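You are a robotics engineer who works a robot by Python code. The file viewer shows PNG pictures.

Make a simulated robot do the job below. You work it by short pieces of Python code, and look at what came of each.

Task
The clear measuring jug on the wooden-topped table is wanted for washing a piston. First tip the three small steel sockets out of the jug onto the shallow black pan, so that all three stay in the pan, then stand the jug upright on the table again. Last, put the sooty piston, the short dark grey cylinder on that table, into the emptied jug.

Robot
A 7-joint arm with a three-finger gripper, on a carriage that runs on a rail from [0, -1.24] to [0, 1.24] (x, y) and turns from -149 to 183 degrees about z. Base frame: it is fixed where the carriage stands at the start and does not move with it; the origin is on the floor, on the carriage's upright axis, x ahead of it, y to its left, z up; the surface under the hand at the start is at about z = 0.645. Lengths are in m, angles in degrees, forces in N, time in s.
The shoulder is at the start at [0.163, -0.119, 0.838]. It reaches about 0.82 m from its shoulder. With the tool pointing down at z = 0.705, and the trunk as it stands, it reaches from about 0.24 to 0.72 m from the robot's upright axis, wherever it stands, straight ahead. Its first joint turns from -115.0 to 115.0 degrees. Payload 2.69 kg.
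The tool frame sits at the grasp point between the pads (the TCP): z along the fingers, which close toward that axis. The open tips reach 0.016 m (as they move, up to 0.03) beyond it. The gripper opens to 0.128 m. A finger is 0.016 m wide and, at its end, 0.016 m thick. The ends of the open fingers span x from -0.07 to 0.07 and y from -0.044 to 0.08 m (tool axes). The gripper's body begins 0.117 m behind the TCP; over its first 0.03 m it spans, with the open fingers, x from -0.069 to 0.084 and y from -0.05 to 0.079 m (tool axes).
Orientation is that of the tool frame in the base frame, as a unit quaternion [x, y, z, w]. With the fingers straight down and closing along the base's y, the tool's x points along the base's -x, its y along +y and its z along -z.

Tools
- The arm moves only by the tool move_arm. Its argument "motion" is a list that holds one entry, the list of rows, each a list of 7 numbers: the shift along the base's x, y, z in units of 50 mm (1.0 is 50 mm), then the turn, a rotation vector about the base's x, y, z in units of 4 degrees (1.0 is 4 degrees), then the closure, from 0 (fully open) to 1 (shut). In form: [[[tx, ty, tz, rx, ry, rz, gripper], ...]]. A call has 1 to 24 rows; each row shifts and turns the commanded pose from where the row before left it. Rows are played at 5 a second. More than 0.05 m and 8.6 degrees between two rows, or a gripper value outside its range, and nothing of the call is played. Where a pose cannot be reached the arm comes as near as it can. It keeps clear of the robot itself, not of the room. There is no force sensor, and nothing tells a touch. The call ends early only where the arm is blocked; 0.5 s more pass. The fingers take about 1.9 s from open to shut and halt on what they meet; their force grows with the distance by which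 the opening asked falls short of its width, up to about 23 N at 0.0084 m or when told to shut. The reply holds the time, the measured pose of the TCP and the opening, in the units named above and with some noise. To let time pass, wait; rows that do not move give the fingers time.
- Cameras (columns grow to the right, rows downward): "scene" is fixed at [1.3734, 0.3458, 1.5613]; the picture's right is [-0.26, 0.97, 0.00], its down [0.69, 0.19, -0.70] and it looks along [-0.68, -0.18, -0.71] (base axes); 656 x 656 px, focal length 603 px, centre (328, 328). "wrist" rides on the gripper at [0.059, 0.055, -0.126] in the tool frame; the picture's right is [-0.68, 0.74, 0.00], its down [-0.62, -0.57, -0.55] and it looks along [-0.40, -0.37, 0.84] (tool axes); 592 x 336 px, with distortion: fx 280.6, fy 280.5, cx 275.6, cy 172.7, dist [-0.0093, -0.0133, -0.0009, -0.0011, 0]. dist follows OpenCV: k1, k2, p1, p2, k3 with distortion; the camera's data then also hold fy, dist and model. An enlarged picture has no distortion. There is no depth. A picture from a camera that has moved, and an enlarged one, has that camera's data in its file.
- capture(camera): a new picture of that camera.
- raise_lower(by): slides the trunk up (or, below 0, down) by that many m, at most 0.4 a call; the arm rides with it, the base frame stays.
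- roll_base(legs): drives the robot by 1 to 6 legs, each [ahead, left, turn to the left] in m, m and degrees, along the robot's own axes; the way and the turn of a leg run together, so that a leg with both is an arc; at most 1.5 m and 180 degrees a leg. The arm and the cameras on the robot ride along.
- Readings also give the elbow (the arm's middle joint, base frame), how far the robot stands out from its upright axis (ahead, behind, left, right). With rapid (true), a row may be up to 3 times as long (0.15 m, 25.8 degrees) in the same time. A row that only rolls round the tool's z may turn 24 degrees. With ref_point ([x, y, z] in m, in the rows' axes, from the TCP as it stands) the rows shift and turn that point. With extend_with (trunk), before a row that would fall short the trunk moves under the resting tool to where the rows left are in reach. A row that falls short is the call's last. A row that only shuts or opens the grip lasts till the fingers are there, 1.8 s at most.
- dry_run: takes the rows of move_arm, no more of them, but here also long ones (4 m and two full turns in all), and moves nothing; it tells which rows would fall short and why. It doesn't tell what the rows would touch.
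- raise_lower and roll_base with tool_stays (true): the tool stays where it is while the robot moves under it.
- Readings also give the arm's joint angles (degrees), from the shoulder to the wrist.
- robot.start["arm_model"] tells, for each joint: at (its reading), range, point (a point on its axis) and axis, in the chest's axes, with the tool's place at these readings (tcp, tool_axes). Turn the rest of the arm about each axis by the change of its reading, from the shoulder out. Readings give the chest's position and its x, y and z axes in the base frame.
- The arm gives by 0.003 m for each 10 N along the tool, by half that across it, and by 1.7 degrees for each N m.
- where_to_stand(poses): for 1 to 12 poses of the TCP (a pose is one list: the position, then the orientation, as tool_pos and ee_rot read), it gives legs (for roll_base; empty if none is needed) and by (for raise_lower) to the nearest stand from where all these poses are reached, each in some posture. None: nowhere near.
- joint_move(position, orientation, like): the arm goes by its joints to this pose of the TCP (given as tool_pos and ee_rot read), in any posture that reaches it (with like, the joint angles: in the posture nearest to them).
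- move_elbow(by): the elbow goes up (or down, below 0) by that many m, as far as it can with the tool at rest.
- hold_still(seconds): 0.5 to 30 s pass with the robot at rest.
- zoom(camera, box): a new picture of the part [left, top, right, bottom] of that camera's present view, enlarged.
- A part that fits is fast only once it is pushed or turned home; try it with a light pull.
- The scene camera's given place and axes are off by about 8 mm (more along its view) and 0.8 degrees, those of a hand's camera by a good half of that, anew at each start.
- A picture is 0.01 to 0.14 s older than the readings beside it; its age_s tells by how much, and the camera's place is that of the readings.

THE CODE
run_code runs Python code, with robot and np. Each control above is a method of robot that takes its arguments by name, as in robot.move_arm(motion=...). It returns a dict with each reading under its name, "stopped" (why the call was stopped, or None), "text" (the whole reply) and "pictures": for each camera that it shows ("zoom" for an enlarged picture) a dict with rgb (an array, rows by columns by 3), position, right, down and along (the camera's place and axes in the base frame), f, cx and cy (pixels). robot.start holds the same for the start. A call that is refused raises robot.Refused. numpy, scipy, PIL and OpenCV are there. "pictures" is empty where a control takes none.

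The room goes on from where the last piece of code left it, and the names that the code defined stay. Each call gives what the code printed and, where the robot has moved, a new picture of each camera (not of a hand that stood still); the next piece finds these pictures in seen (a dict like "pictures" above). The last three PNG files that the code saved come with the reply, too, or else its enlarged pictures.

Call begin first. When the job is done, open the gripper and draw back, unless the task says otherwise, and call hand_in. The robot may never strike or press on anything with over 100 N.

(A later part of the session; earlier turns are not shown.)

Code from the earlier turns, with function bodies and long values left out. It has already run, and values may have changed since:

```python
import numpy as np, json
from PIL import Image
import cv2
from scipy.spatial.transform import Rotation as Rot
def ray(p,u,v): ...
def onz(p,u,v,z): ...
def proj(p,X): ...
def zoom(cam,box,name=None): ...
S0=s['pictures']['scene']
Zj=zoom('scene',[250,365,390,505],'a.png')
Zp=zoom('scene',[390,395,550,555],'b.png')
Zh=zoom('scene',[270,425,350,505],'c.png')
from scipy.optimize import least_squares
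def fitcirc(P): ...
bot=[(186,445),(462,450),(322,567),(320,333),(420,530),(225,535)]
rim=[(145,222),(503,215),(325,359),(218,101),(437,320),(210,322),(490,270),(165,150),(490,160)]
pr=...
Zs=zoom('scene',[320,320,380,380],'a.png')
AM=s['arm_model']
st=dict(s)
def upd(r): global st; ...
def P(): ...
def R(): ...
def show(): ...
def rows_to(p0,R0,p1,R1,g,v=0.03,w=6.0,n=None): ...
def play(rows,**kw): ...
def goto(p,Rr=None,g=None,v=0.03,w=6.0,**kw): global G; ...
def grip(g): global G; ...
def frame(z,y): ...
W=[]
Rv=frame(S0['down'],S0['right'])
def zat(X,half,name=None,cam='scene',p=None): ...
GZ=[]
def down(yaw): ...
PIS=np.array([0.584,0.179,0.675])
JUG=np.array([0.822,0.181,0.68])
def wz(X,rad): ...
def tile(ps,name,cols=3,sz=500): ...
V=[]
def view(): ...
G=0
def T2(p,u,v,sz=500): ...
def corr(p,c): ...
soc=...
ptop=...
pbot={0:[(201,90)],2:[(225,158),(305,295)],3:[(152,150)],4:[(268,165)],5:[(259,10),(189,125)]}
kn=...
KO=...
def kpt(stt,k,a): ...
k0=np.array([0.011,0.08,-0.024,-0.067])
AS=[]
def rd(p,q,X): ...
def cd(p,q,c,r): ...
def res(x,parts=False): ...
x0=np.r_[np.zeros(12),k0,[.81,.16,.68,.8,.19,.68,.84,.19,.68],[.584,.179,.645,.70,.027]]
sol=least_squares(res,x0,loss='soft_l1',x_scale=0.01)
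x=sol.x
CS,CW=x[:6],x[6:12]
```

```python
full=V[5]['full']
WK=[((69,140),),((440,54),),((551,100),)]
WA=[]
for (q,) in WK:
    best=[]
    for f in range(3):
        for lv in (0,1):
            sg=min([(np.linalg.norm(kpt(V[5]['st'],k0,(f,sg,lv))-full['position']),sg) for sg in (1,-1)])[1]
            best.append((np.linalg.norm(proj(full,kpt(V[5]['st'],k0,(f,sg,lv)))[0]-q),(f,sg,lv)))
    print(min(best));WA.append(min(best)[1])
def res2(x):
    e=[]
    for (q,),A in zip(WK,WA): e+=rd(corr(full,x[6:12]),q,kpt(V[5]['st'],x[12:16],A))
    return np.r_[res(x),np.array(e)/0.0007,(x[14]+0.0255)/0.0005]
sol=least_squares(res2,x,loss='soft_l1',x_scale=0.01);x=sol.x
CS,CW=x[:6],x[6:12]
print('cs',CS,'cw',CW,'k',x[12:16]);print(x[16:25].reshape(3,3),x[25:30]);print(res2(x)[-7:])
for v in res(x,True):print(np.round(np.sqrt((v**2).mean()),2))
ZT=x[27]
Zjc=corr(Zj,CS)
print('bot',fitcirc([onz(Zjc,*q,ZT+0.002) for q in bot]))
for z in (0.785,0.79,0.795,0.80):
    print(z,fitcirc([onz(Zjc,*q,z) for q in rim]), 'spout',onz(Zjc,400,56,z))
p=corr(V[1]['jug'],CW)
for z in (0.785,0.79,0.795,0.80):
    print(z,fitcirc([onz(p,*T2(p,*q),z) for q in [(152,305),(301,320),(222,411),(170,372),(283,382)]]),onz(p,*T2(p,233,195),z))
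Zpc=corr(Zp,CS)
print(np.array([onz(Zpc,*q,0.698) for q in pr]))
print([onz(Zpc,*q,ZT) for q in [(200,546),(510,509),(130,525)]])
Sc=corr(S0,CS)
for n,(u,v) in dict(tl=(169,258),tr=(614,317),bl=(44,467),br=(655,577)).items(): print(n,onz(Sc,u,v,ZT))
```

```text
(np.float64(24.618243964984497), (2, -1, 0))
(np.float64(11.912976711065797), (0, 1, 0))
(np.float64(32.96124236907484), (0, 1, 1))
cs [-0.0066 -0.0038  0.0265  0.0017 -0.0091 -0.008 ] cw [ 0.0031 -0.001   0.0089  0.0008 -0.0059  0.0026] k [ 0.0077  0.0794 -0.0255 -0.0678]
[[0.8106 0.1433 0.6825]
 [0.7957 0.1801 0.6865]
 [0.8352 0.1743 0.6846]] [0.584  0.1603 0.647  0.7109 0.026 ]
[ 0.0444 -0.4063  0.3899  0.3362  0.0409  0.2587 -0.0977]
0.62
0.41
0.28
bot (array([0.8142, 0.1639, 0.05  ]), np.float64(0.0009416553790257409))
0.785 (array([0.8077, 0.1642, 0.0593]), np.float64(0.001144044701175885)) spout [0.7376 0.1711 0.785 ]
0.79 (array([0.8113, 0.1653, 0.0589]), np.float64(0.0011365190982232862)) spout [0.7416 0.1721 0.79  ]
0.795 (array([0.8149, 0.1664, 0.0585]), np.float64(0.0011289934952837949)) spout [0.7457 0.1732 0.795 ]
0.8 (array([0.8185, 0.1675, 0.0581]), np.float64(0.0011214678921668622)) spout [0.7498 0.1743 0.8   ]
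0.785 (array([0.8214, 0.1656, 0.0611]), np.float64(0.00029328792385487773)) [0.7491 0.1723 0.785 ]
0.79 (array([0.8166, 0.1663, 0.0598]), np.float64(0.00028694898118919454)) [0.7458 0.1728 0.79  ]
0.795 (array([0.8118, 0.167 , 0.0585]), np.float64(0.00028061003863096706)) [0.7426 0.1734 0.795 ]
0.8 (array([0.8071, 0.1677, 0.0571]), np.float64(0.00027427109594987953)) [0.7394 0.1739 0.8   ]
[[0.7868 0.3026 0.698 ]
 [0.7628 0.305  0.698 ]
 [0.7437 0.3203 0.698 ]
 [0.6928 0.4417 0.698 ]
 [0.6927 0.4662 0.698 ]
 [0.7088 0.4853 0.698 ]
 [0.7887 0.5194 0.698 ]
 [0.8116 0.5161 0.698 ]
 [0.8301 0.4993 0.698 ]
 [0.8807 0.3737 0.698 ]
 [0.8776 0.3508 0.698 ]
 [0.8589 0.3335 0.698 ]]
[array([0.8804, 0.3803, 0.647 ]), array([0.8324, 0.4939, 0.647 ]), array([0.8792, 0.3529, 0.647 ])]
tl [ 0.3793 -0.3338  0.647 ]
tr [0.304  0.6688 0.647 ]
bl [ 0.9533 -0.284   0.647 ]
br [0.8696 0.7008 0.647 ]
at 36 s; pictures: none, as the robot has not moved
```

```python
ZT=0.646
JB=np.array([0.8142,0.165,ZT]); JH=0.147
PANC=np.array([0.787,0.411,ZT])
q0=np.array(AM['at']);PT=np.array(AM['point']);AX=np.array(AM['axis']);AX/=np.linalg.norm(AX,axis=1)[:,None]
RNG=np.array(AM['range'])
def fk(q):
    Rm=np.eye(3);t=np.zeros(3);pts=[];axs=[]
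    for i in range(7):
        pts.append(Rm@PT[i]+t);axs.append(Rm@AX[i])
        Ri=Rot.from_rotvec(AX[i]*np.radians(q[i]-q0[i])).as_matrix()
        t=Rm@(PT[i]-Ri@PT[i])+t;Rm=Rm@Ri
    return Rm@np.array(AM['tcp'])+t,Rm@np.array(AM['tool_axes']).T,np.array(pts),np.array(axs)
def ik(p,Rr,chest,qi):
    qi=np.array(qi,float)
    def f(q):
        a,b,_,_=fk(q)
        return np.r_[(a+chest-p)*1000,(Rot.from_matrix(b)*Rr.inv()).as_rotvec()*300,(q-qi)*0.003]
    lo=RNG[:,0].copy();hi=RNG[:,1].copy();lo[6]=-400;hi[6]=400
    r=least_squares(f,np.clip(qi,lo+.1,hi-.1),bounds=(lo,hi));return r.x,np.linalg.norm(r.fun[:6])
print(fk(st['joint angles'])[0]+st['chest position'],P())
def er(a): return np.array([np.cos(np.radians(a)),np.sin(np.radians(a)),0])
ez=np.array([0,0,1.])
def pinch(phi,beta,alpha):
    e=er(phi);tp=np.radians(3.6);b=np.radians(beta)
    nin=-e*np.cos(tp)+ez*np.sin(tp); w=-ez*np.cos(tp)-e*np.sin(tp); tau=er(phi+90)
    t=w*np.cos(b)+tau*np.sin(b)
    Rr=frame(t,nin)*Rot.from_euler('z',90-alpha,degrees=True)
    return e*0.0593+ez*(JH-0.031),Rr   # relative to the jug's base
PHI=255
LIPJ=er(PHI-180)*0.0587+ez*JH
def jugpose(th,psi,lip):
    Rj=Rot.from_rotvec(er(psi+90)*np.radians(th))*Rot.from_euler('z',psi-(PHI-180),degrees=True)
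    return np.array(lip)-Rj.apply(LIPJ),Rj
def lipat(th,psi,zl=0.725):
    return PANC*[1,1,0]-0.035*er(psi)+ez*(zl+0.15*max(0,np.cos(np.radians(th))))
for alpha in (90,210,330):
  for psi,ry in ((112,0.55),(130,0.5)):
    og,Rg=pinch(PHI,20,alpha)
    qi=[10,-15,50,35,-40,100,{90:-25,210:-147,330:110}[alpha]]
    q,e=ik(JB+og,Rg,np.array([0,0.2,0.99]),qi);print('alpha',alpha,'psi',psi,'grasp',np.round(q),round(e,1))
    for th in (0,20,40,60,80,100,115,125):
        B,Rj=jugpose(th,psi,lipat(th,psi));ch=np.array([0,ry,1.0])
        q,e=ik(B+Rj.apply(og),Rj*Rg,ch,q);_,_,pts,axs=fk(q)
        if th in(0,60,100,115,125):print('   ',th,np.round(q),round(e,1),'wc',pts[5]+ch,'ax6',axs[5])
```

```text
[0.6378 0.1273 0.8859] [0.6365 0.1235 0.8859]
alpha 90 psi 112 grasp [ 34. -34.  68.  41. -19.  60.   1.] 0.0
    0 [ 25.  -0.  74.  16.  -6.  83. -72.] 75.9 wc [0.6709 0.2625 1.0845] ax6 [ 0.8201  0.5655 -0.0874]
    60 [-42.  63.  86.   2. -43.  47. -52.] 0.0 wc [0.6614 0.4663 1.0323] ax6 [ 0.7175  0.395  -0.5737]
    100 [ -59.   72.  110.    2. -138.   51.   24.] 0.0 wc [0.6171 0.5758 0.8173] ax6 [ 0.1027 -0.6872 -0.7191]
    115 [ -50.   60.  118.    2. -160.   72.   26.] 0.0 wc [0.6114 0.59   0.749 ] ax6 [ 0.1408 -0.8523 -0.5038]
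    125 [ -37.   42.  122.    2. -164.   86.   17.] 26.5 wc [0.6236 0.6116 0.7206] ax6 [ 0.2207 -0.8517 -0.4752]
alpha 90 psi 130 grasp [ 34. -34.  68.  41. -19.  60.   1.] 0.0
    0 [ 20.  -0.  74.  16.  -4.  83. -85.] 102.0 wc [0.6949 0.2682 1.08  ] ax6 [ 0.7662  0.6397 -0.0605]
    60 [-47.  69.  86.   2. -18.  40. -79.] 0.0 wc [0.6504 0.4248 1.0323] ax6 [ 0.7778  0.5803 -0.2412]
    100 [ -73.   89.  110.    2. -161.   36.   53.] 0.0 wc [0.5745 0.5152 0.8173] ax6 [ 0.1224 -0.8895 -0.4402]
    115 [ -71.   81.  114.    2. -164.   56.   41.] 37.0 wc [0.5753 0.5611 0.7764] ax6 [ 0.1818 -0.881  -0.4368]
    125 [ -67.   73.  117.    2. -164.   67.   32.] 71.3 wc [0.5802 0.5921 0.7559] ax6 [ 0.2257 -0.8633 -0.4514]
alpha 210 psi 112 grasp [  34.  -34.   68.   41.  -19.   60. -119.] 0.0
    0 [  25.   -0.   74.   16.   -6.   83. -192.] 75.9 wc [0.6709 0.2625 1.0845] ax6 [ 0.8201  0.5655 -0.0874]
    60 [ -42.   63.   86.    2.  -43.   47. -172.] 0.0 wc [0.6614 0.4663 1.0323] ax6 [ 0.7175  0.395  -0.5737]
    100 [ -59.   72.  110.    2. -138.   51.  -96.] 0.0 wc [0.6171 0.5758 0.8173] ax6 [ 0.1027 -0.6872 -0.7191]
    115 [ -50.   60.  118.    2. -160.   72.  -94.] 0.0 wc [0.6114 0.59   0.749 ] ax6 [ 0.1408 -0.8523 -0.5038]
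    125 [ -37.   42.  122.    2. -164.   86. -103.] 26.5 wc [0.6236 0.6116 0.7206] ax6 [ 0.2207 -0.8517 -0.4752]
alpha 210 psi 130 grasp [  34.  -34.   68.   41.  -19.   60. -119.] 0.0
    0 [  20.    0.   74.   16.   -4.   83. -205.] 102.0 wc [0.6949 0.2682 1.08  ] ax6 [ 0.7662  0.6397 -0.0605]
    60 [ -47.   69.   86.    2.  -18.   40. -199.] 0.0 wc [0.6504 0.4248 1.0323] ax6 [ 0.7778  0.5803 -0.2412]
    100 [ -73.   89.  110.    2. -161.   36.  -67.] 0.0 wc [0.5745 0.5152 0.8173] ax6 [ 0.1224 -0.8895 -0.4402]
    115 [ -71.   81.  114.    2. -164.   56.  -79.] 37.0 wc [0.5753 0.5611 0.7764] ax6 [ 0.1818 -0.881  -0.4368]
    125 [ -67.   73.  117.    2. -164.   67.  -88.] 71.3 wc [0.5802 0.5921 0.7559] ax6 [ 0.2257 -0.8633 -0.4514]
alpha 330 psi 112 grasp [ 33. -33.  68.  41. -18.  59. 121.] 0.0
    0 [25. -0. 74. 16. -6. 83. 48.] 75.9 wc [0.6709 0.2625 1.0845] ax6 [ 0.8201  0.5655 -0.0874]
    60 [-42.  63.  86.   2. -43.  47.  68.] 0.0 wc [0.6614 0.4663 1.0323] ax6 [ 0.7175  0.395  -0.5737]
    100 [ -59.   72.  110.    2. -138.   51.  144.] 0.0 wc [0.6171 0.5758 0.8173] ax6 [ 0.1027 -0.6872 -0.7191]
    115 [ -50.   60.  118.    2. -160.   72.  146.] 0.0 wc [0.6114 0.59   0.749 ] ax6 [ 0.1408 -0.8523 -0.5038]
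    125 [ -37.   42.  122.    2. -164.   86.  137.] 26.5 wc [0.6236 0.6116 0.7206] ax6 [ 0.2207 -0.8517 -0.4752]
alpha 330 psi 130 grasp [ 33. -33.  68.  41. -18.  59. 121.] 0.0
    0 [20.  0. 74. 16. -4. 83. 35.] 102.0 wc [0.6949 0.2682 1.08  ] ax6 [ 0.7662  0.6397 -0.0605]
    60 [-47.  69.  86.   2. -18.  40.  41.] 0.0 wc [0.6504 0.4248 1.0323] ax6 [ 0.7778  0.5803 -0.2412]
    100 [ -73.   89.  110.    2. -161.   36.  173.] 0.0 wc [0.5745 0.5152 0.8173] ax6 [ 0.1224 -0.8895 -0.4402]
    115 [ -71.   81.  114.    2. -164.   56.  161.] 37.0 wc [0.5753 0.5611 0.7764] ax6 [ 0.1818 -0.881  -0.4368]
    125 [ -67.   73.  117.    2. -164.   67.  152.] 71.3 wc [0.5802 0.5921 0.7559] ax6 [ 0.2257 -0.8633 -0.4514]
at 36 s; pictures: none, as the robot has not moved
```

```python
def ik1(p,Rr,chest,qi,j1):
    qi=np.array(qi,float)
    def f(q):
        a,b,_,_=fk(np.r_[j1,q])
        return np.r_[(a+chest-p)*1000,(Rot.from_matrix(b)*Rr.inv()).as_rotvec()*300]
    r=least_squares(f,qi[1:]);return np.r_[j1,r.x],np.linalg.norm(r.fun)
for beta in (20,30):
  og,Rg=pinch(PHI,beta,90)
  for psi in (95,112):
    for ry,cz in ((0.55,0.86),(0.45,0.86),(0.35,0.86),(0.45,0.94),(0.35,0.94)):
        out=''
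        for j1 in (-20,20):
          for th in (115,125):
            B,Rj=jugpose(th,psi,lipat(th,psi));ch=np.array([0,ry,cz])
            q,e=ik1(B+Rj.apply(og),Rj*Rg,ch,[0,-20,80,50,-140,90,20],j1);_,_,pts,axs=fk(q)
            out+=f' | {j1},{th}: q4 {q[3]:.0f} q5 {q[4]:.0f} q6 {q[5]:.0f} e{e:.0f}'
        print(beta,psi,ry,cz,out,np.round(pts[5]+ch,3))
```

```text
20 95 0.55 0.86  | -20,115: q4 65 q5 -156 q6 111 e0 | -20,125: q4 57 q5 -169 q6 122 e0 | 20,115: q4 54 q5 -152 q6 119 e0 | 20,125: q4 44 q5 -164 q6 127 e0 [0.671 0.634 0.702]
20 95 0.45 0.86  | -20,115: q4 55 q5 -152 q6 119 e0 | -20,125: q4 46 q5 -165 q6 127 e0 | 20,115: q4 16 q5 -149 q6 120 e6 | 20,125: q4 16 q5 -161 q6 124 e14 [0.654 0.626 0.708]
20 95 0.35 0.86  | -20,115: q4 16 q5 -149 q6 119 e3 | -20,125: q4 16 q5 -161 q6 123 e12 | 20,115: q4 16 q5 -151 q6 125 e44 | 20,125: q4 16 q5 -161 q6 128 e52 [0.613 0.598 0.718]
20 95 0.45 0.94  | -20,115: q4 34 q5 -151 q6 117 e0 | -20,125: q4 16 q5 -161 q6 118 e9 | 20,115: q4 16 q5 -149 q6 120 e22 | 20,125: q4 16 q5 -160 q6 125 e35 [0.631 0.616 0.721]
20 95 0.35 0.94  | -20,115: q4 16 q5 -149 q6 120 e20 | -20,125: q4 16 q5 -160 q6 125 e33 | 20,115: q4 16 q5 -149 q6 125 e59 | 20,125: q4 16 q5 -160 q6 129 e71 [0.594 0.587 0.736]
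20 112 0.55 0.86  | -20,115: q4 90 q5 -175 q6 113 e0 | -20,125: q4 85 q5 -189 q6 129 e0 | 20,115: q4 86 q5 -165 q6 117 e0 | 20,125: q4 81 q5 -179 q6 132 e0 [0.611 0.59  0.702]
20 112 0.45 0.86  | -20,115: q4 87 q5 -165 q6 117 e0 | -20,125: q4 81 q5 -179 q6 132 e0 | 20,115: q4 73 q5 -156 q6 119 e0 | 20,125: q4 66 q5 -170 q6 131 e0 [0.611 0.59  0.702]
20 112 0.35 0.86  | -20,115: q4 74 q5 -157 q6 119 e0 | -20,125: q4 68 q5 -170 q6 132 e0 | 20,115: q4 42 q5 -150 q6 118 e0 | 20,125: q4 24 q5 -161 q6 121 e0 [0.611 0.59  0.702]
20 112 0.45 0.94  | -20,115: q4 76 q5 -167 q6 120 e0 | -20,125: q4 65 q5 -179 q6 132 e0 | 20,115: q4 60 q5 -157 q6 120 e0 | 20,125: q4 46 q5 -169 q6 129 e0 [0.611 0.59  0.702]
20 112 0.35 0.94  | -20,115: q4 61 q5 -157 q6 120 e0 | -20,125: q4 48 q5 -169 q6 129 e0 | 20,115: q4 16 q5 -148 q6 114 e7 | 20,125: q4 16 q5 -160 q6 119 e21 [0.59  0.576 0.714]
30 95 0.55 0.86  | -20,115: q4 84 q5 -165 q6 110 e0 | -20,125: q4 79 q5 -177 q6 123 e0 | 20,115: q4 78 q5 -156 q6 116 e0 | 20,125: q4 73 q5 -169 q6 127 e0 [0.629 0.612 0.713]
30 95 0.45 0.86  | -20,115: q4 79 q5 -157 q6 115 e0 | -20,125: q4 74 q5 -169 q6 127 e0 | 20,115: q4 61 q5 -150 q6 119 e0 | 20,125: q4 54 q5 -162 q6 127 e0 [0.629 0.612 0.713]
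30 95 0.35 0.86  | -20,115: q4 63 q5 -151 q6 119 e0 | -20,125: q4 56 q5 -163 q6 128 e0 | 20,115: q4 16 q5 -147 q6 117 e8 | 20,125: q4 16 q5 -156 q6 120 e16 [0.612 0.6   0.719]
30 95 0.45 0.94  | -20,115: q4 68 q5 -158 q6 117 e0 | -20,125: q4 57 q5 -169 q6 127 e0 | 20,115: q4 46 q5 -150 q6 119 e0 | 20,125: q4 16 q5 -158 q6 118 e0 [0.629 0.612 0.713]
30 95 0.35 0.94  | -20,115: q4 48 q5 -151 q6 119 e0 | -20,125: q4 28 q5 -160 q6 122 e0 | 20,115: q4 16 q5 -146 q6 117 e23 | 20,125: q4 16 q5 -156 q6 121 e36 [0.592 0.587 0.731]
30 112 0.55 0.86  | -20,115: q4 101 q5 -190 q6 113 e0 | -20,125: q4 97 q5 -203 q6 131 e0 | 20,115: q4 101 q5 -177 q6 117 e0 | 20,125: q4 96 q5 -190 q6 134 e0 [0.577 0.557 0.713]
30 112 0.45 0.86  | -20,115: q4 101 q5 -178 q6 117 e0 | -20,125: q4 96 q5 -191 q6 134 e0 | 20,115: q4 91 q5 -164 q6 117 e0 | 20,125: q4 86 q5 -177 q6 131 e0 [0.577 0.557 0.713]
30 112 0.35 0.86  | -20,115: q4 92 q5 -165 q6 117 e0 | -20,125: q4 87 q5 -178 q6 131 e0 | 20,115: q4 72 q5 -154 q6 115 e0 | 20,125: q4 66 q5 -166 q6 125 e0 [0.577 0.557 0.713]
30 112 0.45 0.94  | -20,115: q4 91 q5 -180 q6 123 e0 | -20,125: q4 83 q5 -193 q6 137 e0 | 20,115: q4 81 q5 -166 q6 120 e0 | 20,125: q4 72 q5 -177 q6 132 e0 [0.577 0.557 0.713]
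30 112 0.35 0.94  | -20,115: q4 82 q5 -166 q6 120 e0 | -20,125: q4 74 q5 -178 q6 133 e0 | 20,115: q4 59 q5 -155 q6 116 e0 | 20,125: q4 47 q5 -165 q6 124 e0 [0.577 0.557 0.713]
at 36 s; pictures: none, as the robot has not moved
```

```python
PHI=292;BETA=33;POUR=65
LIPJ=er(POUR)*0.0587+ez*JH
def jugpose(th,psi,lip):
    Rj=Rot.from_rotvec(er(psi+90)*np.radians(th))*Rot.from_euler('z',psi-POUR,degrees=True)
    return np.array(lip)-Rj.apply(LIPJ),Rj
# handle from the scene picture, in its vertical plane
def onplane(p,u,v,X0,n):
    o,d=ray(p,u,v);return o+d*((X0-o)@n)/(d@n)
p=corr(V[1]['jug'],CW); print('handle dir',[np.degrees(np.arctan2(*(onz(p,*T2(p,219,430),z)-JB)[1::-1])) for z in (0.72,0.77)])
for haz in (-6.5,-9):
  print([np.round([ (onplane(Zjc,*q,JB,er(haz+90))-JB)@er(haz),onplane(Zjc,*q,JB,er(haz+90))[2]-ZT],3) for q in [(250,357),(200,480),(210,620)]])
KEY=[(0,65,[0.78,0.33,0.885]),(20,68,[0.775,0.34,0.88]),(40,75,[0.775,0.35,0.855]),(60,90,[0.78,0.365,0.815]),(75,100,[0.79,0.375,0.775]),(90,108,[0.795,0.385,0.735]),(105,112,[0.797,0.387,0.71]),(115,112,[0.797,0.387,0.70]),(125,112,[0.797,0.387,0.70]),(135,112,[0.797,0.387,0.70])]
def path(th):
    K=np.array([[k[0],k[1],*k[2]] for k in KEY]);v=[np.interp(th,K[:,0],K[:,i]) for i in range(1,5)]
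    return jugpose(th,v[0],v[1:])
for alpha in (90,210,330):
    og,Rg=pinch(PHI,BETA,alpha)
    q,e=ik1(JB+og,Rg,np.array([0,0.2,0.955]),[0,-20,60,50,-20,60,{90:0,210:-120,330:120}[alpha]],20);print('alpha',alpha,'grasp',np.round(q),round(e,1),fk(q)[2][5]+[0,0.2,0.955])
    for th in (0,20,40,60,75,90,105,115,125,135):
        B,Rj=path(th);ch=np.array([0,0.38,0.955]);pt=B+Rj.apply(og);Rt=Rj*Rg
        q,e=ik1(pt,Rt,ch,q if q[3]>20 else np.r_[q[:3],50,q[4:]],0);_,_,pts,axs=fk(q)
        print('   ',th,np.round(q),round(e,1),'wc',np.round(pts[5]+ch,3),'cam z',round((pt+Rt.apply([.059,.055,-.126]))[2],3),'box z',round((pt+Rt.apply([-.055,.035,-.14]))[2],3))
```

```text
handle dir [np.float64(-7.205105796684619), np.float64(-6.643742893358524)]
[array([0.058, 0.141]), array([0.098, 0.127]), array([0.099, 0.042])]
[array([0.054, 0.133]), array([0.091, 0.114]), array([0.091, 0.027])]
alpha 90 grasp [ 20.  -8.  65.  46.  15.  54. -64.] 0.0 [0.7005 0.0392 0.9964]
    0 [  0.  28.  52.  51.  11.  72. -81.] 0.0 wc [0.642 0.151 1.088] cam z 0.931 box z 1.003
    20 [  0.  18.  54.  31. -20.  89. -72.] 0.0 wc [0.677 0.231 1.147] cam z 0.975 box z 1.027
    40 [  0.   6.  62.  16. -46. 101. -76.] 11.2 wc [0.703 0.327 1.147] cam z 0.987 box z 1.012
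    60 [  0.  -6.  67.  16. -62.  95. -79.] 9.4 wc [0.718 0.429 1.104] cam z 0.969 box z 0.964
    75 [  0. -14.  68.  28. -74.  82. -67.] 0.0 wc [0.717 0.504 1.041] cam z 0.933 box z 0.906
    90 [  0. -21.  68.  50. -94.  74. -43.] 0.0 wc [0.685 0.563 0.956] cam z 0.886 box z 0.839
    105 [   0.  -27.   77.   52. -114.   84.  -34.] 0.0 wc [0.656 0.603 0.871] cam z 0.844 box z 0.78
    115 [   0.  -30.   89.   38. -124.   95.  -41.] 0.0 wc [0.647 0.626 0.814] cam z 0.818 box z 0.744
    125 [   0.  -31.  104.   16. -133.  101.  -54.] 5.7 wc [0.635 0.636 0.767] cam z 0.798 box z 0.717
    135 [   0.  -32.  109.   16. -144.  107.  -55.] 21.6 wc [0.616 0.632 0.725] cam z 0.775 box z 0.69
alpha 210 grasp [  20.   -8.   65.   46.   15.   54. -184.] 0.0 [0.7005 0.0392 0.9964]
    0 [   0.   28.   52.   51.   11.   72. -201.] 0.0 wc [0.642 0.151 1.088] cam z 0.945 box z 0.942
    20 [   0.   18.   54.   31.  -20.   89. -192.] 0.0 wc [0.677 0.231 1.147] cam z 1.011 box z 0.993
    40 [   0.    6.   62.   16.  -46.  101. -196.] 11.2 wc [0.703 0.327 1.147] cam z 1.041 box z 1.01
    60 [   0.   -6.   67.   16.  -62.   95. -199.] 9.4 wc [0.718 0.429 1.104] cam z 1.034 box z 0.994
    75 [   0.  -14.   68.   28.  -74.   82. -187.] 0.0 wc [0.717 0.504 1.041] cam z 1.001 box z 0.957
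    90 [   0.  -21.   68.   50.  -94.   74. -163.] 0.0 wc [0.685 0.563 0.956] cam z 0.953 box z 0.909
    105 [   0.  -27.   77.   52. -114.   84. -154.] 0.0 wc [0.656 0.603 0.871] cam z 0.905 box z 0.863
    115 [   0.  -30.   89.   38. -124.   95. -161.] 0.0 wc [0.647 0.626 0.814] cam z 0.872 box z 0.833
    125 [   0.  -31.  104.   16. -133.  101. -174.] 5.7 wc [0.635 0.636 0.767] cam z 0.844 box z 0.81
    135 [   0.  -32.  109.   16. -144.  107. -175.] 21.6 wc [0.616 0.632 0.725] cam z 0.812 box z 0.783
alpha 330 grasp [20. -8. 65. 46. 15. 54. 56.] 0.0 [0.7005 0.0392 0.9964]
    0 [ 0. 28. 52. 51. 11. 72. 39.] 0.0 wc [0.642 0.151 1.088] cam z 1.003 box z 0.969
    20 [  0.  18.  54.  31. -20.  89.  48.] 0.0 wc [0.677 0.231 1.147] cam z 1.022 box z 1.028
    40 [  0.   6.  62.  16. -46. 101.  44.] 11.2 wc [0.703 0.327 1.147] cam z 1.005 box z 1.049
    60 [  0.  -6.  67.  16. -62.  95.  41.] 9.4 wc [0.718 0.429 1.104] cam z 0.954 box z 1.032
    75 [  0. -14.  68.  28. -74.  82.  53.] 0.0 wc [0.717 0.504 1.041] cam z 0.895 box z 0.992
    90 [  0. -21.  68.  50. -94.  74.  77.] 0.0 wc [0.685 0.563 0.956] cam z 0.827 box z 0.938
    105 [   0.  -27.   77.   52. -114.   84.   86.] 0.0 wc [0.656 0.603 0.871] cam z 0.769 box z 0.884
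    115 [   0.  -30.   89.   38. -124.   95.   79.] 0.0 wc [0.647 0.626 0.814] cam z 0.734 box z 0.848
    125 [   0.  -31.  104.   16. -133.  101.   66.] 5.7 wc [0.635 0.636 0.767] cam z 0.708 box z 0.818
    135 [   0.  -32.  109.   16. -144.  107.   65.] 21.6 wc [0.616 0.632 0.725] cam z 0.682 box z 0.784
at 36 s; pictures: none, as the robot has not moved
```

```python
og,Rg=pinch(PHI,BETA,90)
PG=JB+og; tg=Rg.as_matrix()[:,2]
def fine(p,Rr,tol=0.0008,n=3,**kw):
    for i in range(n):
        if np.linalg.norm(P()-p)<tol and (R()*Rr.inv()).magnitude()<0.007: break
        play(rows_to(P(),R(),p,Rr,G,0.01,2)+[[0]*6+[G]],**kw)
goto([0.64,0.12,0.93],down(140),g=0.65,w=8)
goto(PG-0.11*tg+[0,0,0.01],Rg,w=7);show()
goto(PG-0.085*tg,Rg,v=0.015);fine(PG-0.085*tg,Rg);show();print(PG-0.085*tg)
def circ(B,Rj,h,r,n=72):
    a=np.linspace(0,2*np.pi,n);return B+Rj.apply(np.stack([r*np.cos(a),r*np.sin(a),np.full(n,h)],1))
def over(p,curves,name=None,sc=1,dots=True):
    im=cv2.resize(p['rgb'],None,fx=sc,fy=sc,interpolation=cv2.INTER_CUBIC).copy()
    for c in curves:
        for u,v in (proj(p,c)+.5)*sc-.5:
            if abs(u)<5000 and abs(v)<5000: cv2.circle(im,(int(round(u)),int(round(v))),1,(255,255,0),-1)
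    if name: Image.fromarray(im).save(name)
    return im
I3=Rot.identity()
def jugc(B,Rj): return [circ(B,Rj,JH,0.0587,36),circ(B,Rj,0.001,0.05,36)]
pw=corr(robot.capture(camera='wrist')['pictures']['wrist'],CW)
over(pw,jugc(JB,I3),'a.png',2)
ps=corr(zat(JB+[0,0,0.13],95,p=Sc),CS);over(ps,jugc(JB,I3),'b.png')
```

```text
t 41.1 pos [0.7831 0.083  0.8653] z [ 0.4821  0.2598 -0.8367] y [-0.3738  0.9247  0.0718] w 0.0448 q [53.5, -46.8, 60.1, 31.7, 0.8, 72.7, -53.8] chest [-0.0008, 0.1987, 0.9579] elbow [0.4191, 0.0387, 1.0689]
t 43.6 pos [0.7949 0.0866 0.834 ] z [ 0.491   0.2601 -0.8314] y [-0.3756  0.9243  0.0673] w 0.0449 q [53.3, -47.1, 64.0, 31.1, 3.1, 68.1, -53.4] chest [-0.0007, 0.1987, 0.9579] elbow [0.4256, 0.0402, 1.052]
[0.7952 0.0885 0.8331]
at 44 s; pictures: scene, wrist, a.png, b.png
```

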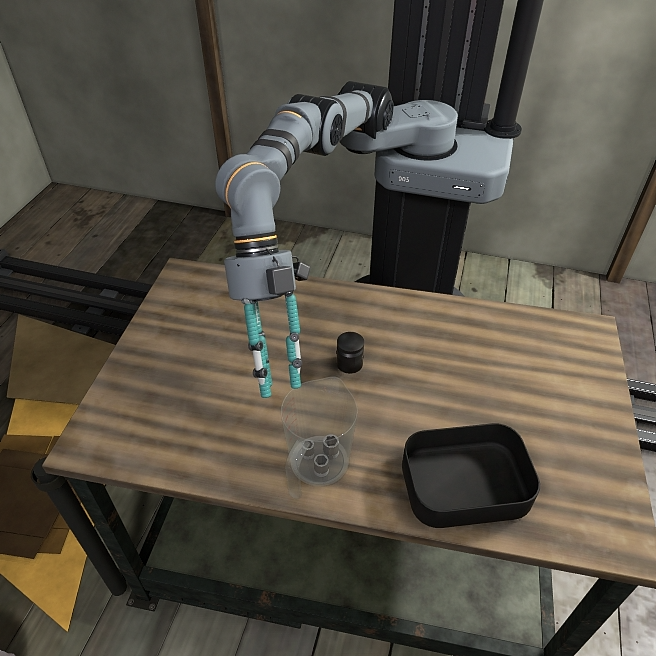

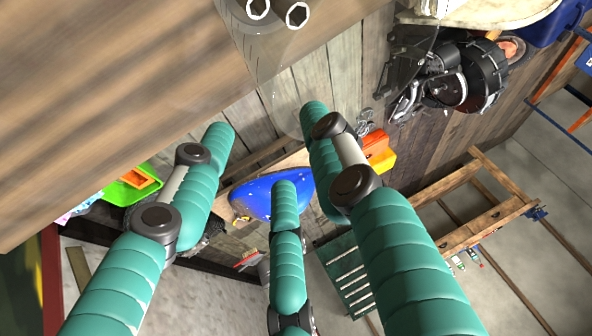

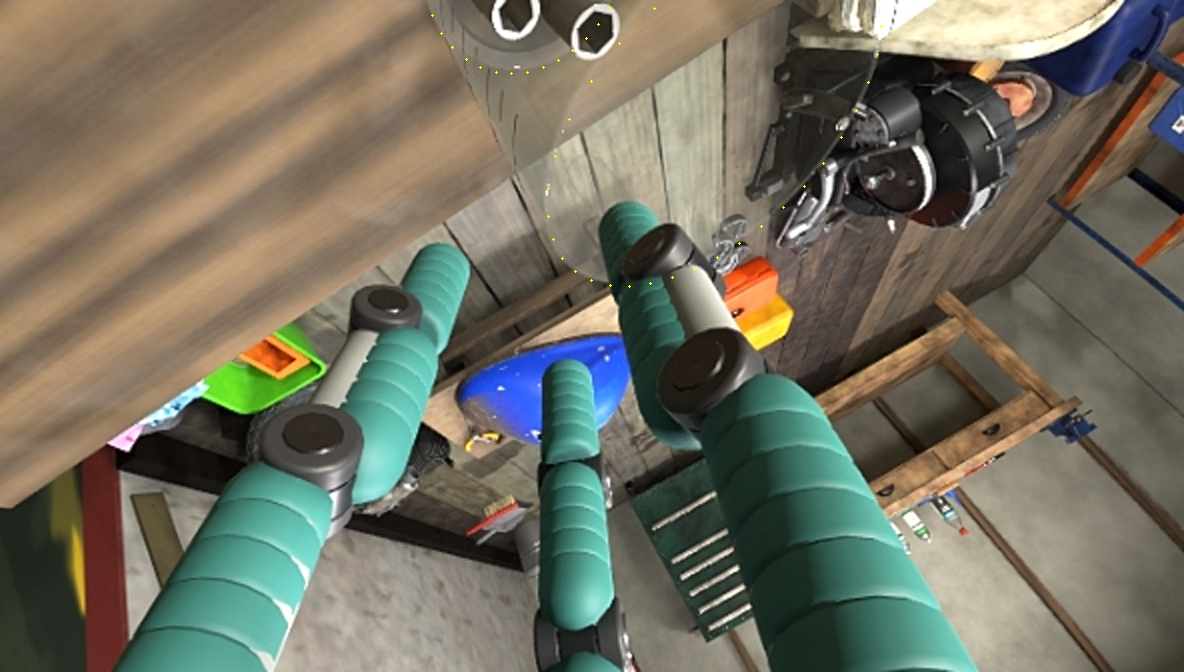

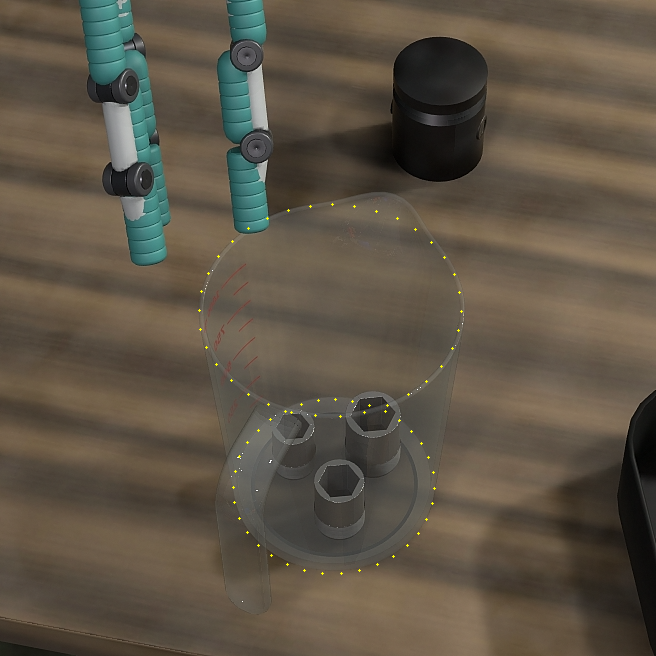

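```python
goto(PG-0.04*tg,Rg,v=0.012);show();print(PG-0.04*tg)
goto(PG,Rg,v=0.008);show();print(PG)
upd(robot.hold_still(seconds=0.6));show()
def look(B,Rj,half=95):
    pw=corr(robot.capture(camera='wrist')['pictures']['wrist'],CW)
    over(pw,jugc(B,Rj),'a.png',2)
    ps=corr(zat(B+Rj.apply([0,0,0.09]),half,p=Sc),CS);over(ps,jugc(B,Rj),'b.png',1.5)
    return pw,ps
_=look(JB,I3,85)
```

```text
t 44.9 pos [0.8153 0.1006 0.7961] z [ 0.4846  0.2502 -0.8382] y [-0.3697  0.927   0.063 ] w 0.0445 q [46.9, -41.3, 69.3, 28.5, 3.7, 65.0, -52.5] chest [-0.001, 0.1986, 0.9579] elbow [0.4452, 0.0558, 1.0255]
[0.817  0.0999 0.7955]
t 46.6 pos [0.8365 0.1104 0.761 ] z [ 0.4851  0.2531 -0.837 ] y [-0.3736  0.9254  0.0633] w 0.0449 q [38.0, -31.6, 74.8, 24.6, 5.0, 63.6, -53.6] chest [-0.0007, 0.1987, 0.9579] elbow [0.4696, 0.0697, 0.9978]
[0.8364 0.11   0.762 ]
t 47.2 pos [0.8366 0.1104 0.7611] z [ 0.4859  0.2508 -0.8373] y [-0.3714  0.9264  0.062 ] w 0.0449 q [38.0, -31.7, 74.8, 24.7, 5.0, 63.5, -53.6] chest [-0.0007, 0.1988, 0.9579] elbow [0.4696, 0.0697, 0.9978]
at 47 s; pictures: scene, wrist, a.png, b.png
```

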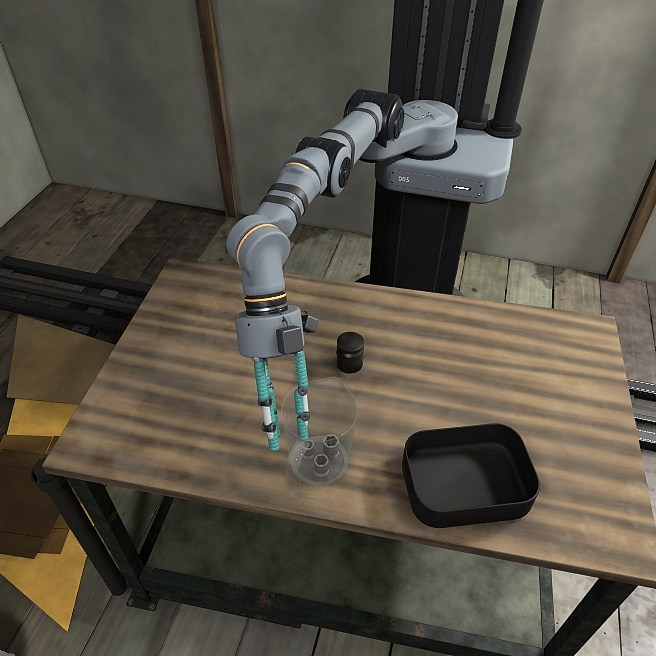

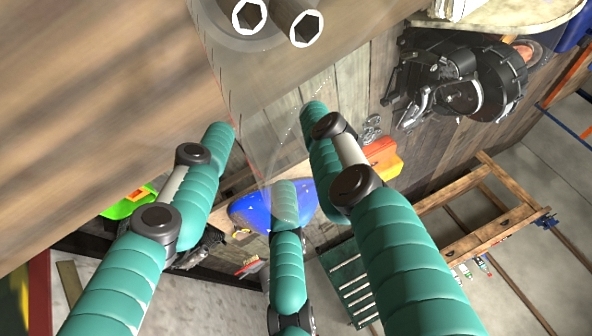

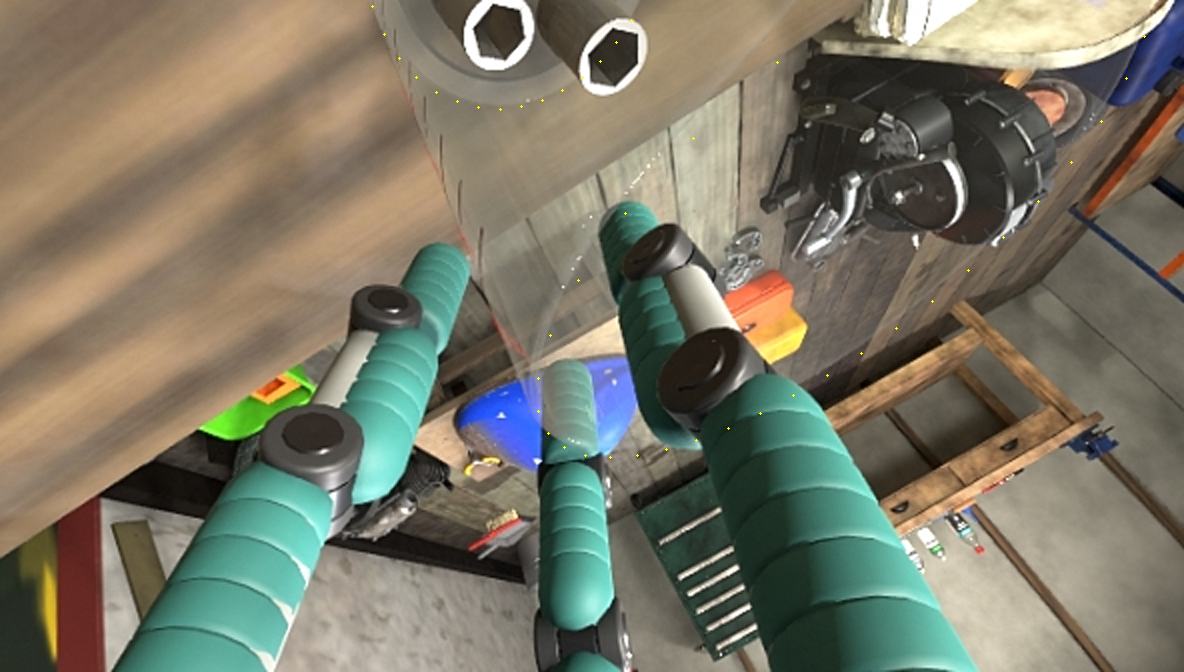

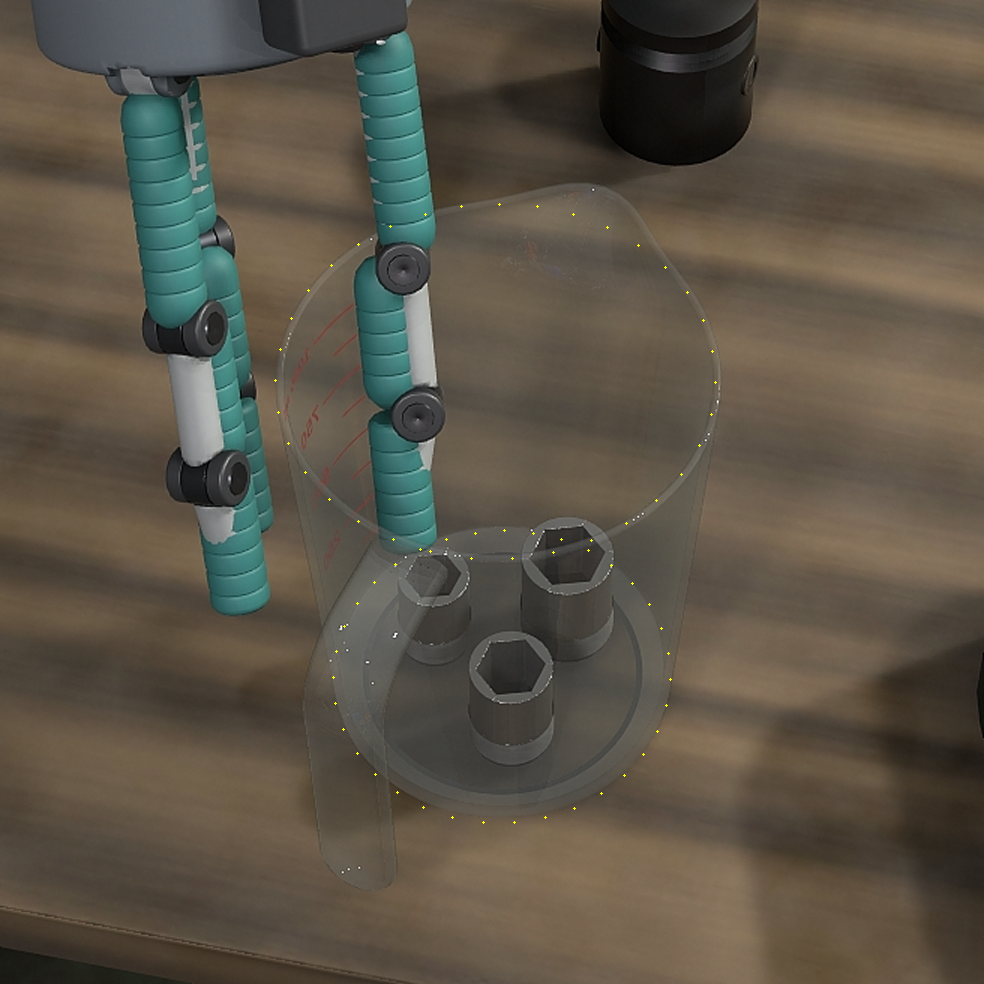

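```python
for g in (0.75,0.83,0.9,1.0):
    grip(g);print(g,st['gripper_width'])
upd(robot.hold_still(seconds=0.6));show()
_=look(JB,I3,85)
```

```text
0.75 0.0316
0.83 0.0215
0.9 0.0129
1.0 0.012
t 50.3 pos [0.8363 0.1103 0.7606] z [ 0.4824  0.2495 -0.8397] y [-0.3745  0.9253  0.0598] w 0.012 q [37.9, -31.6, 74.7, 24.8, 4.6, 63.5, -53.4] chest [-0.0006, 0.1988, 0.9579] elbow [0.4679, 0.0685, 1.0007]
at 50 s; pictures: scene, wrist, a.png, b.png
```

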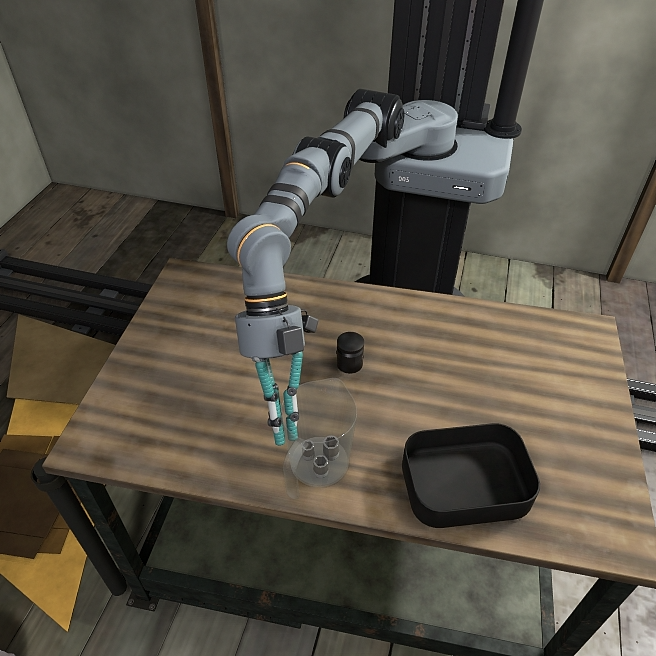

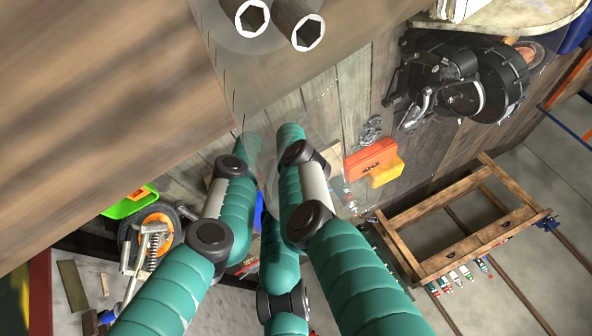

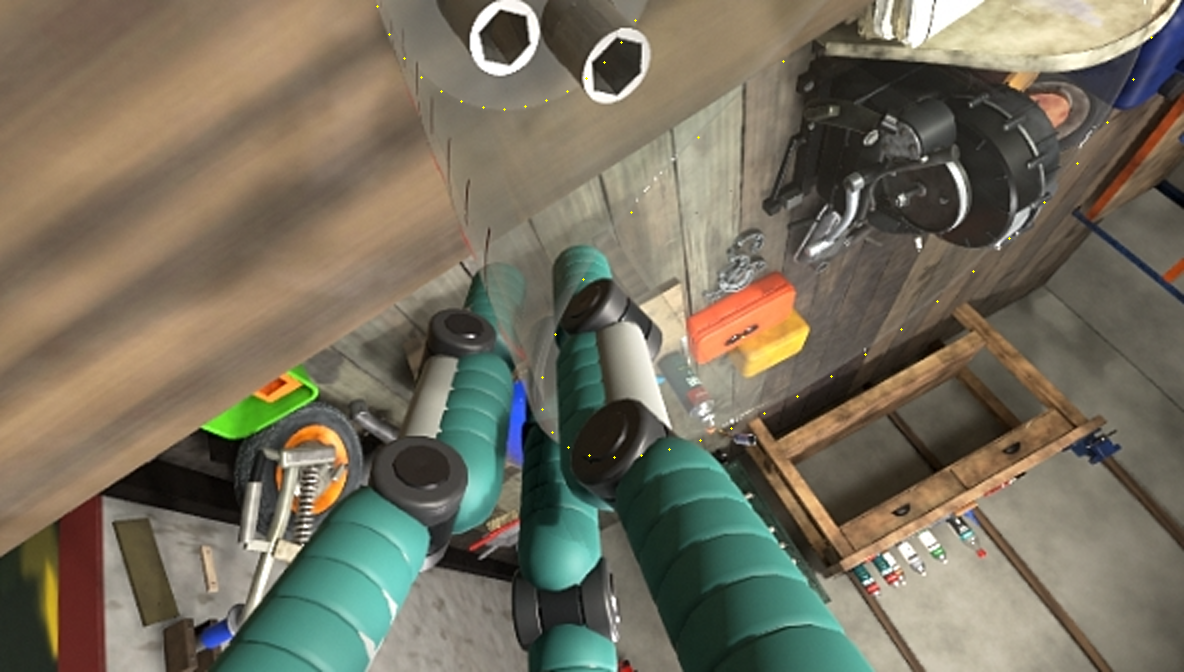

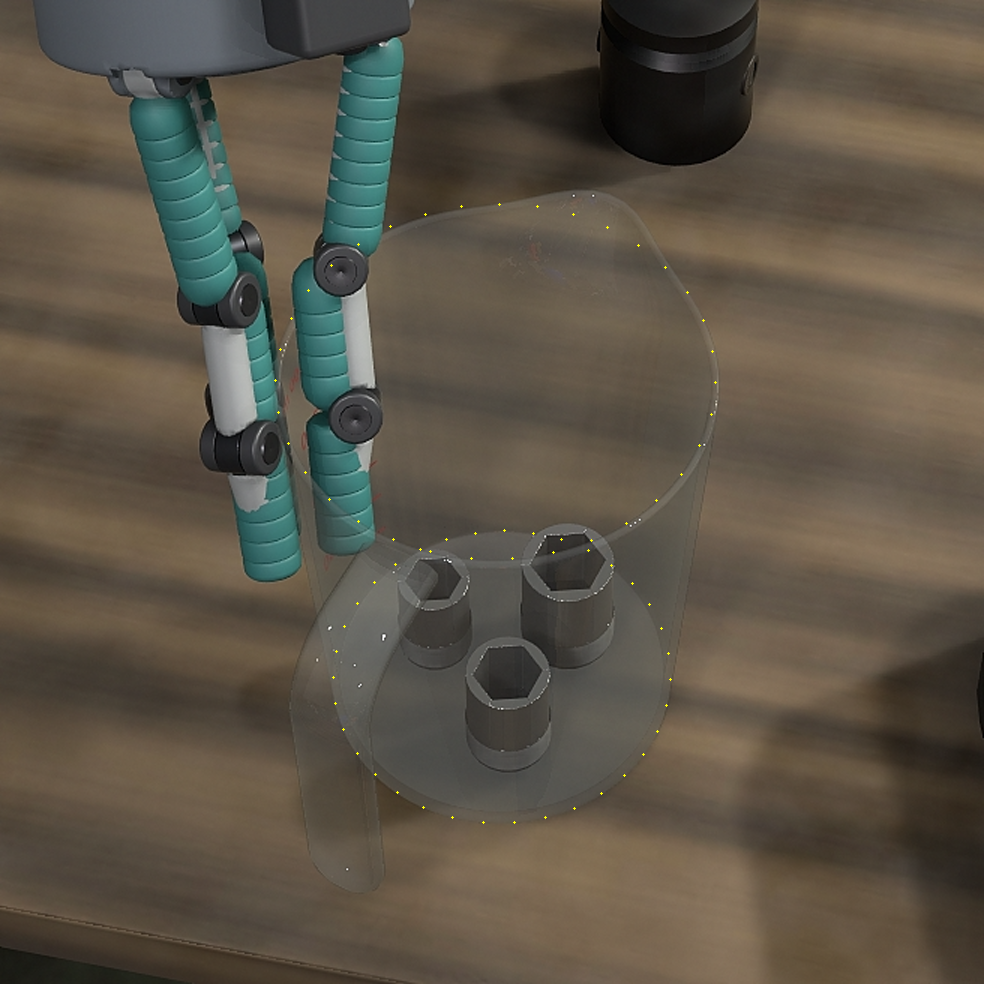

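```python
# jug pose in the tool frame
Rtj=R().inv(); otj=R().inv().apply(JB+[0.0015,0,0]-P())
def jugnow(): return P()+R().apply(otj),R()*Rtj
PG1,RG1=P(),R()
goto(P()+[-0.005,0,0.03],R(),v=0.006);upd(robot.hold_still(seconds=1));show()
print(jugnow()[0])
_=look(*jugnow(),85)
```

```text
off by 0.0033749074061371447 0.34362504205788014
t 52.9 pos [0.8322 0.1113 0.7928] z [ 0.4819  0.2527 -0.839 ] y [-0.3737  0.9253  0.0641] w 0.012 q [38.2, -31.8, 71.3, 24.6, 2.8, 67.7, -53.4] chest [-0.0002, 0.2001, 0.9569] elbow [0.4619, 0.0669, 1.015]
[0.8115 0.1665 0.6785]
at 53 s; pictures: scene, wrist, a.png, b.png
```

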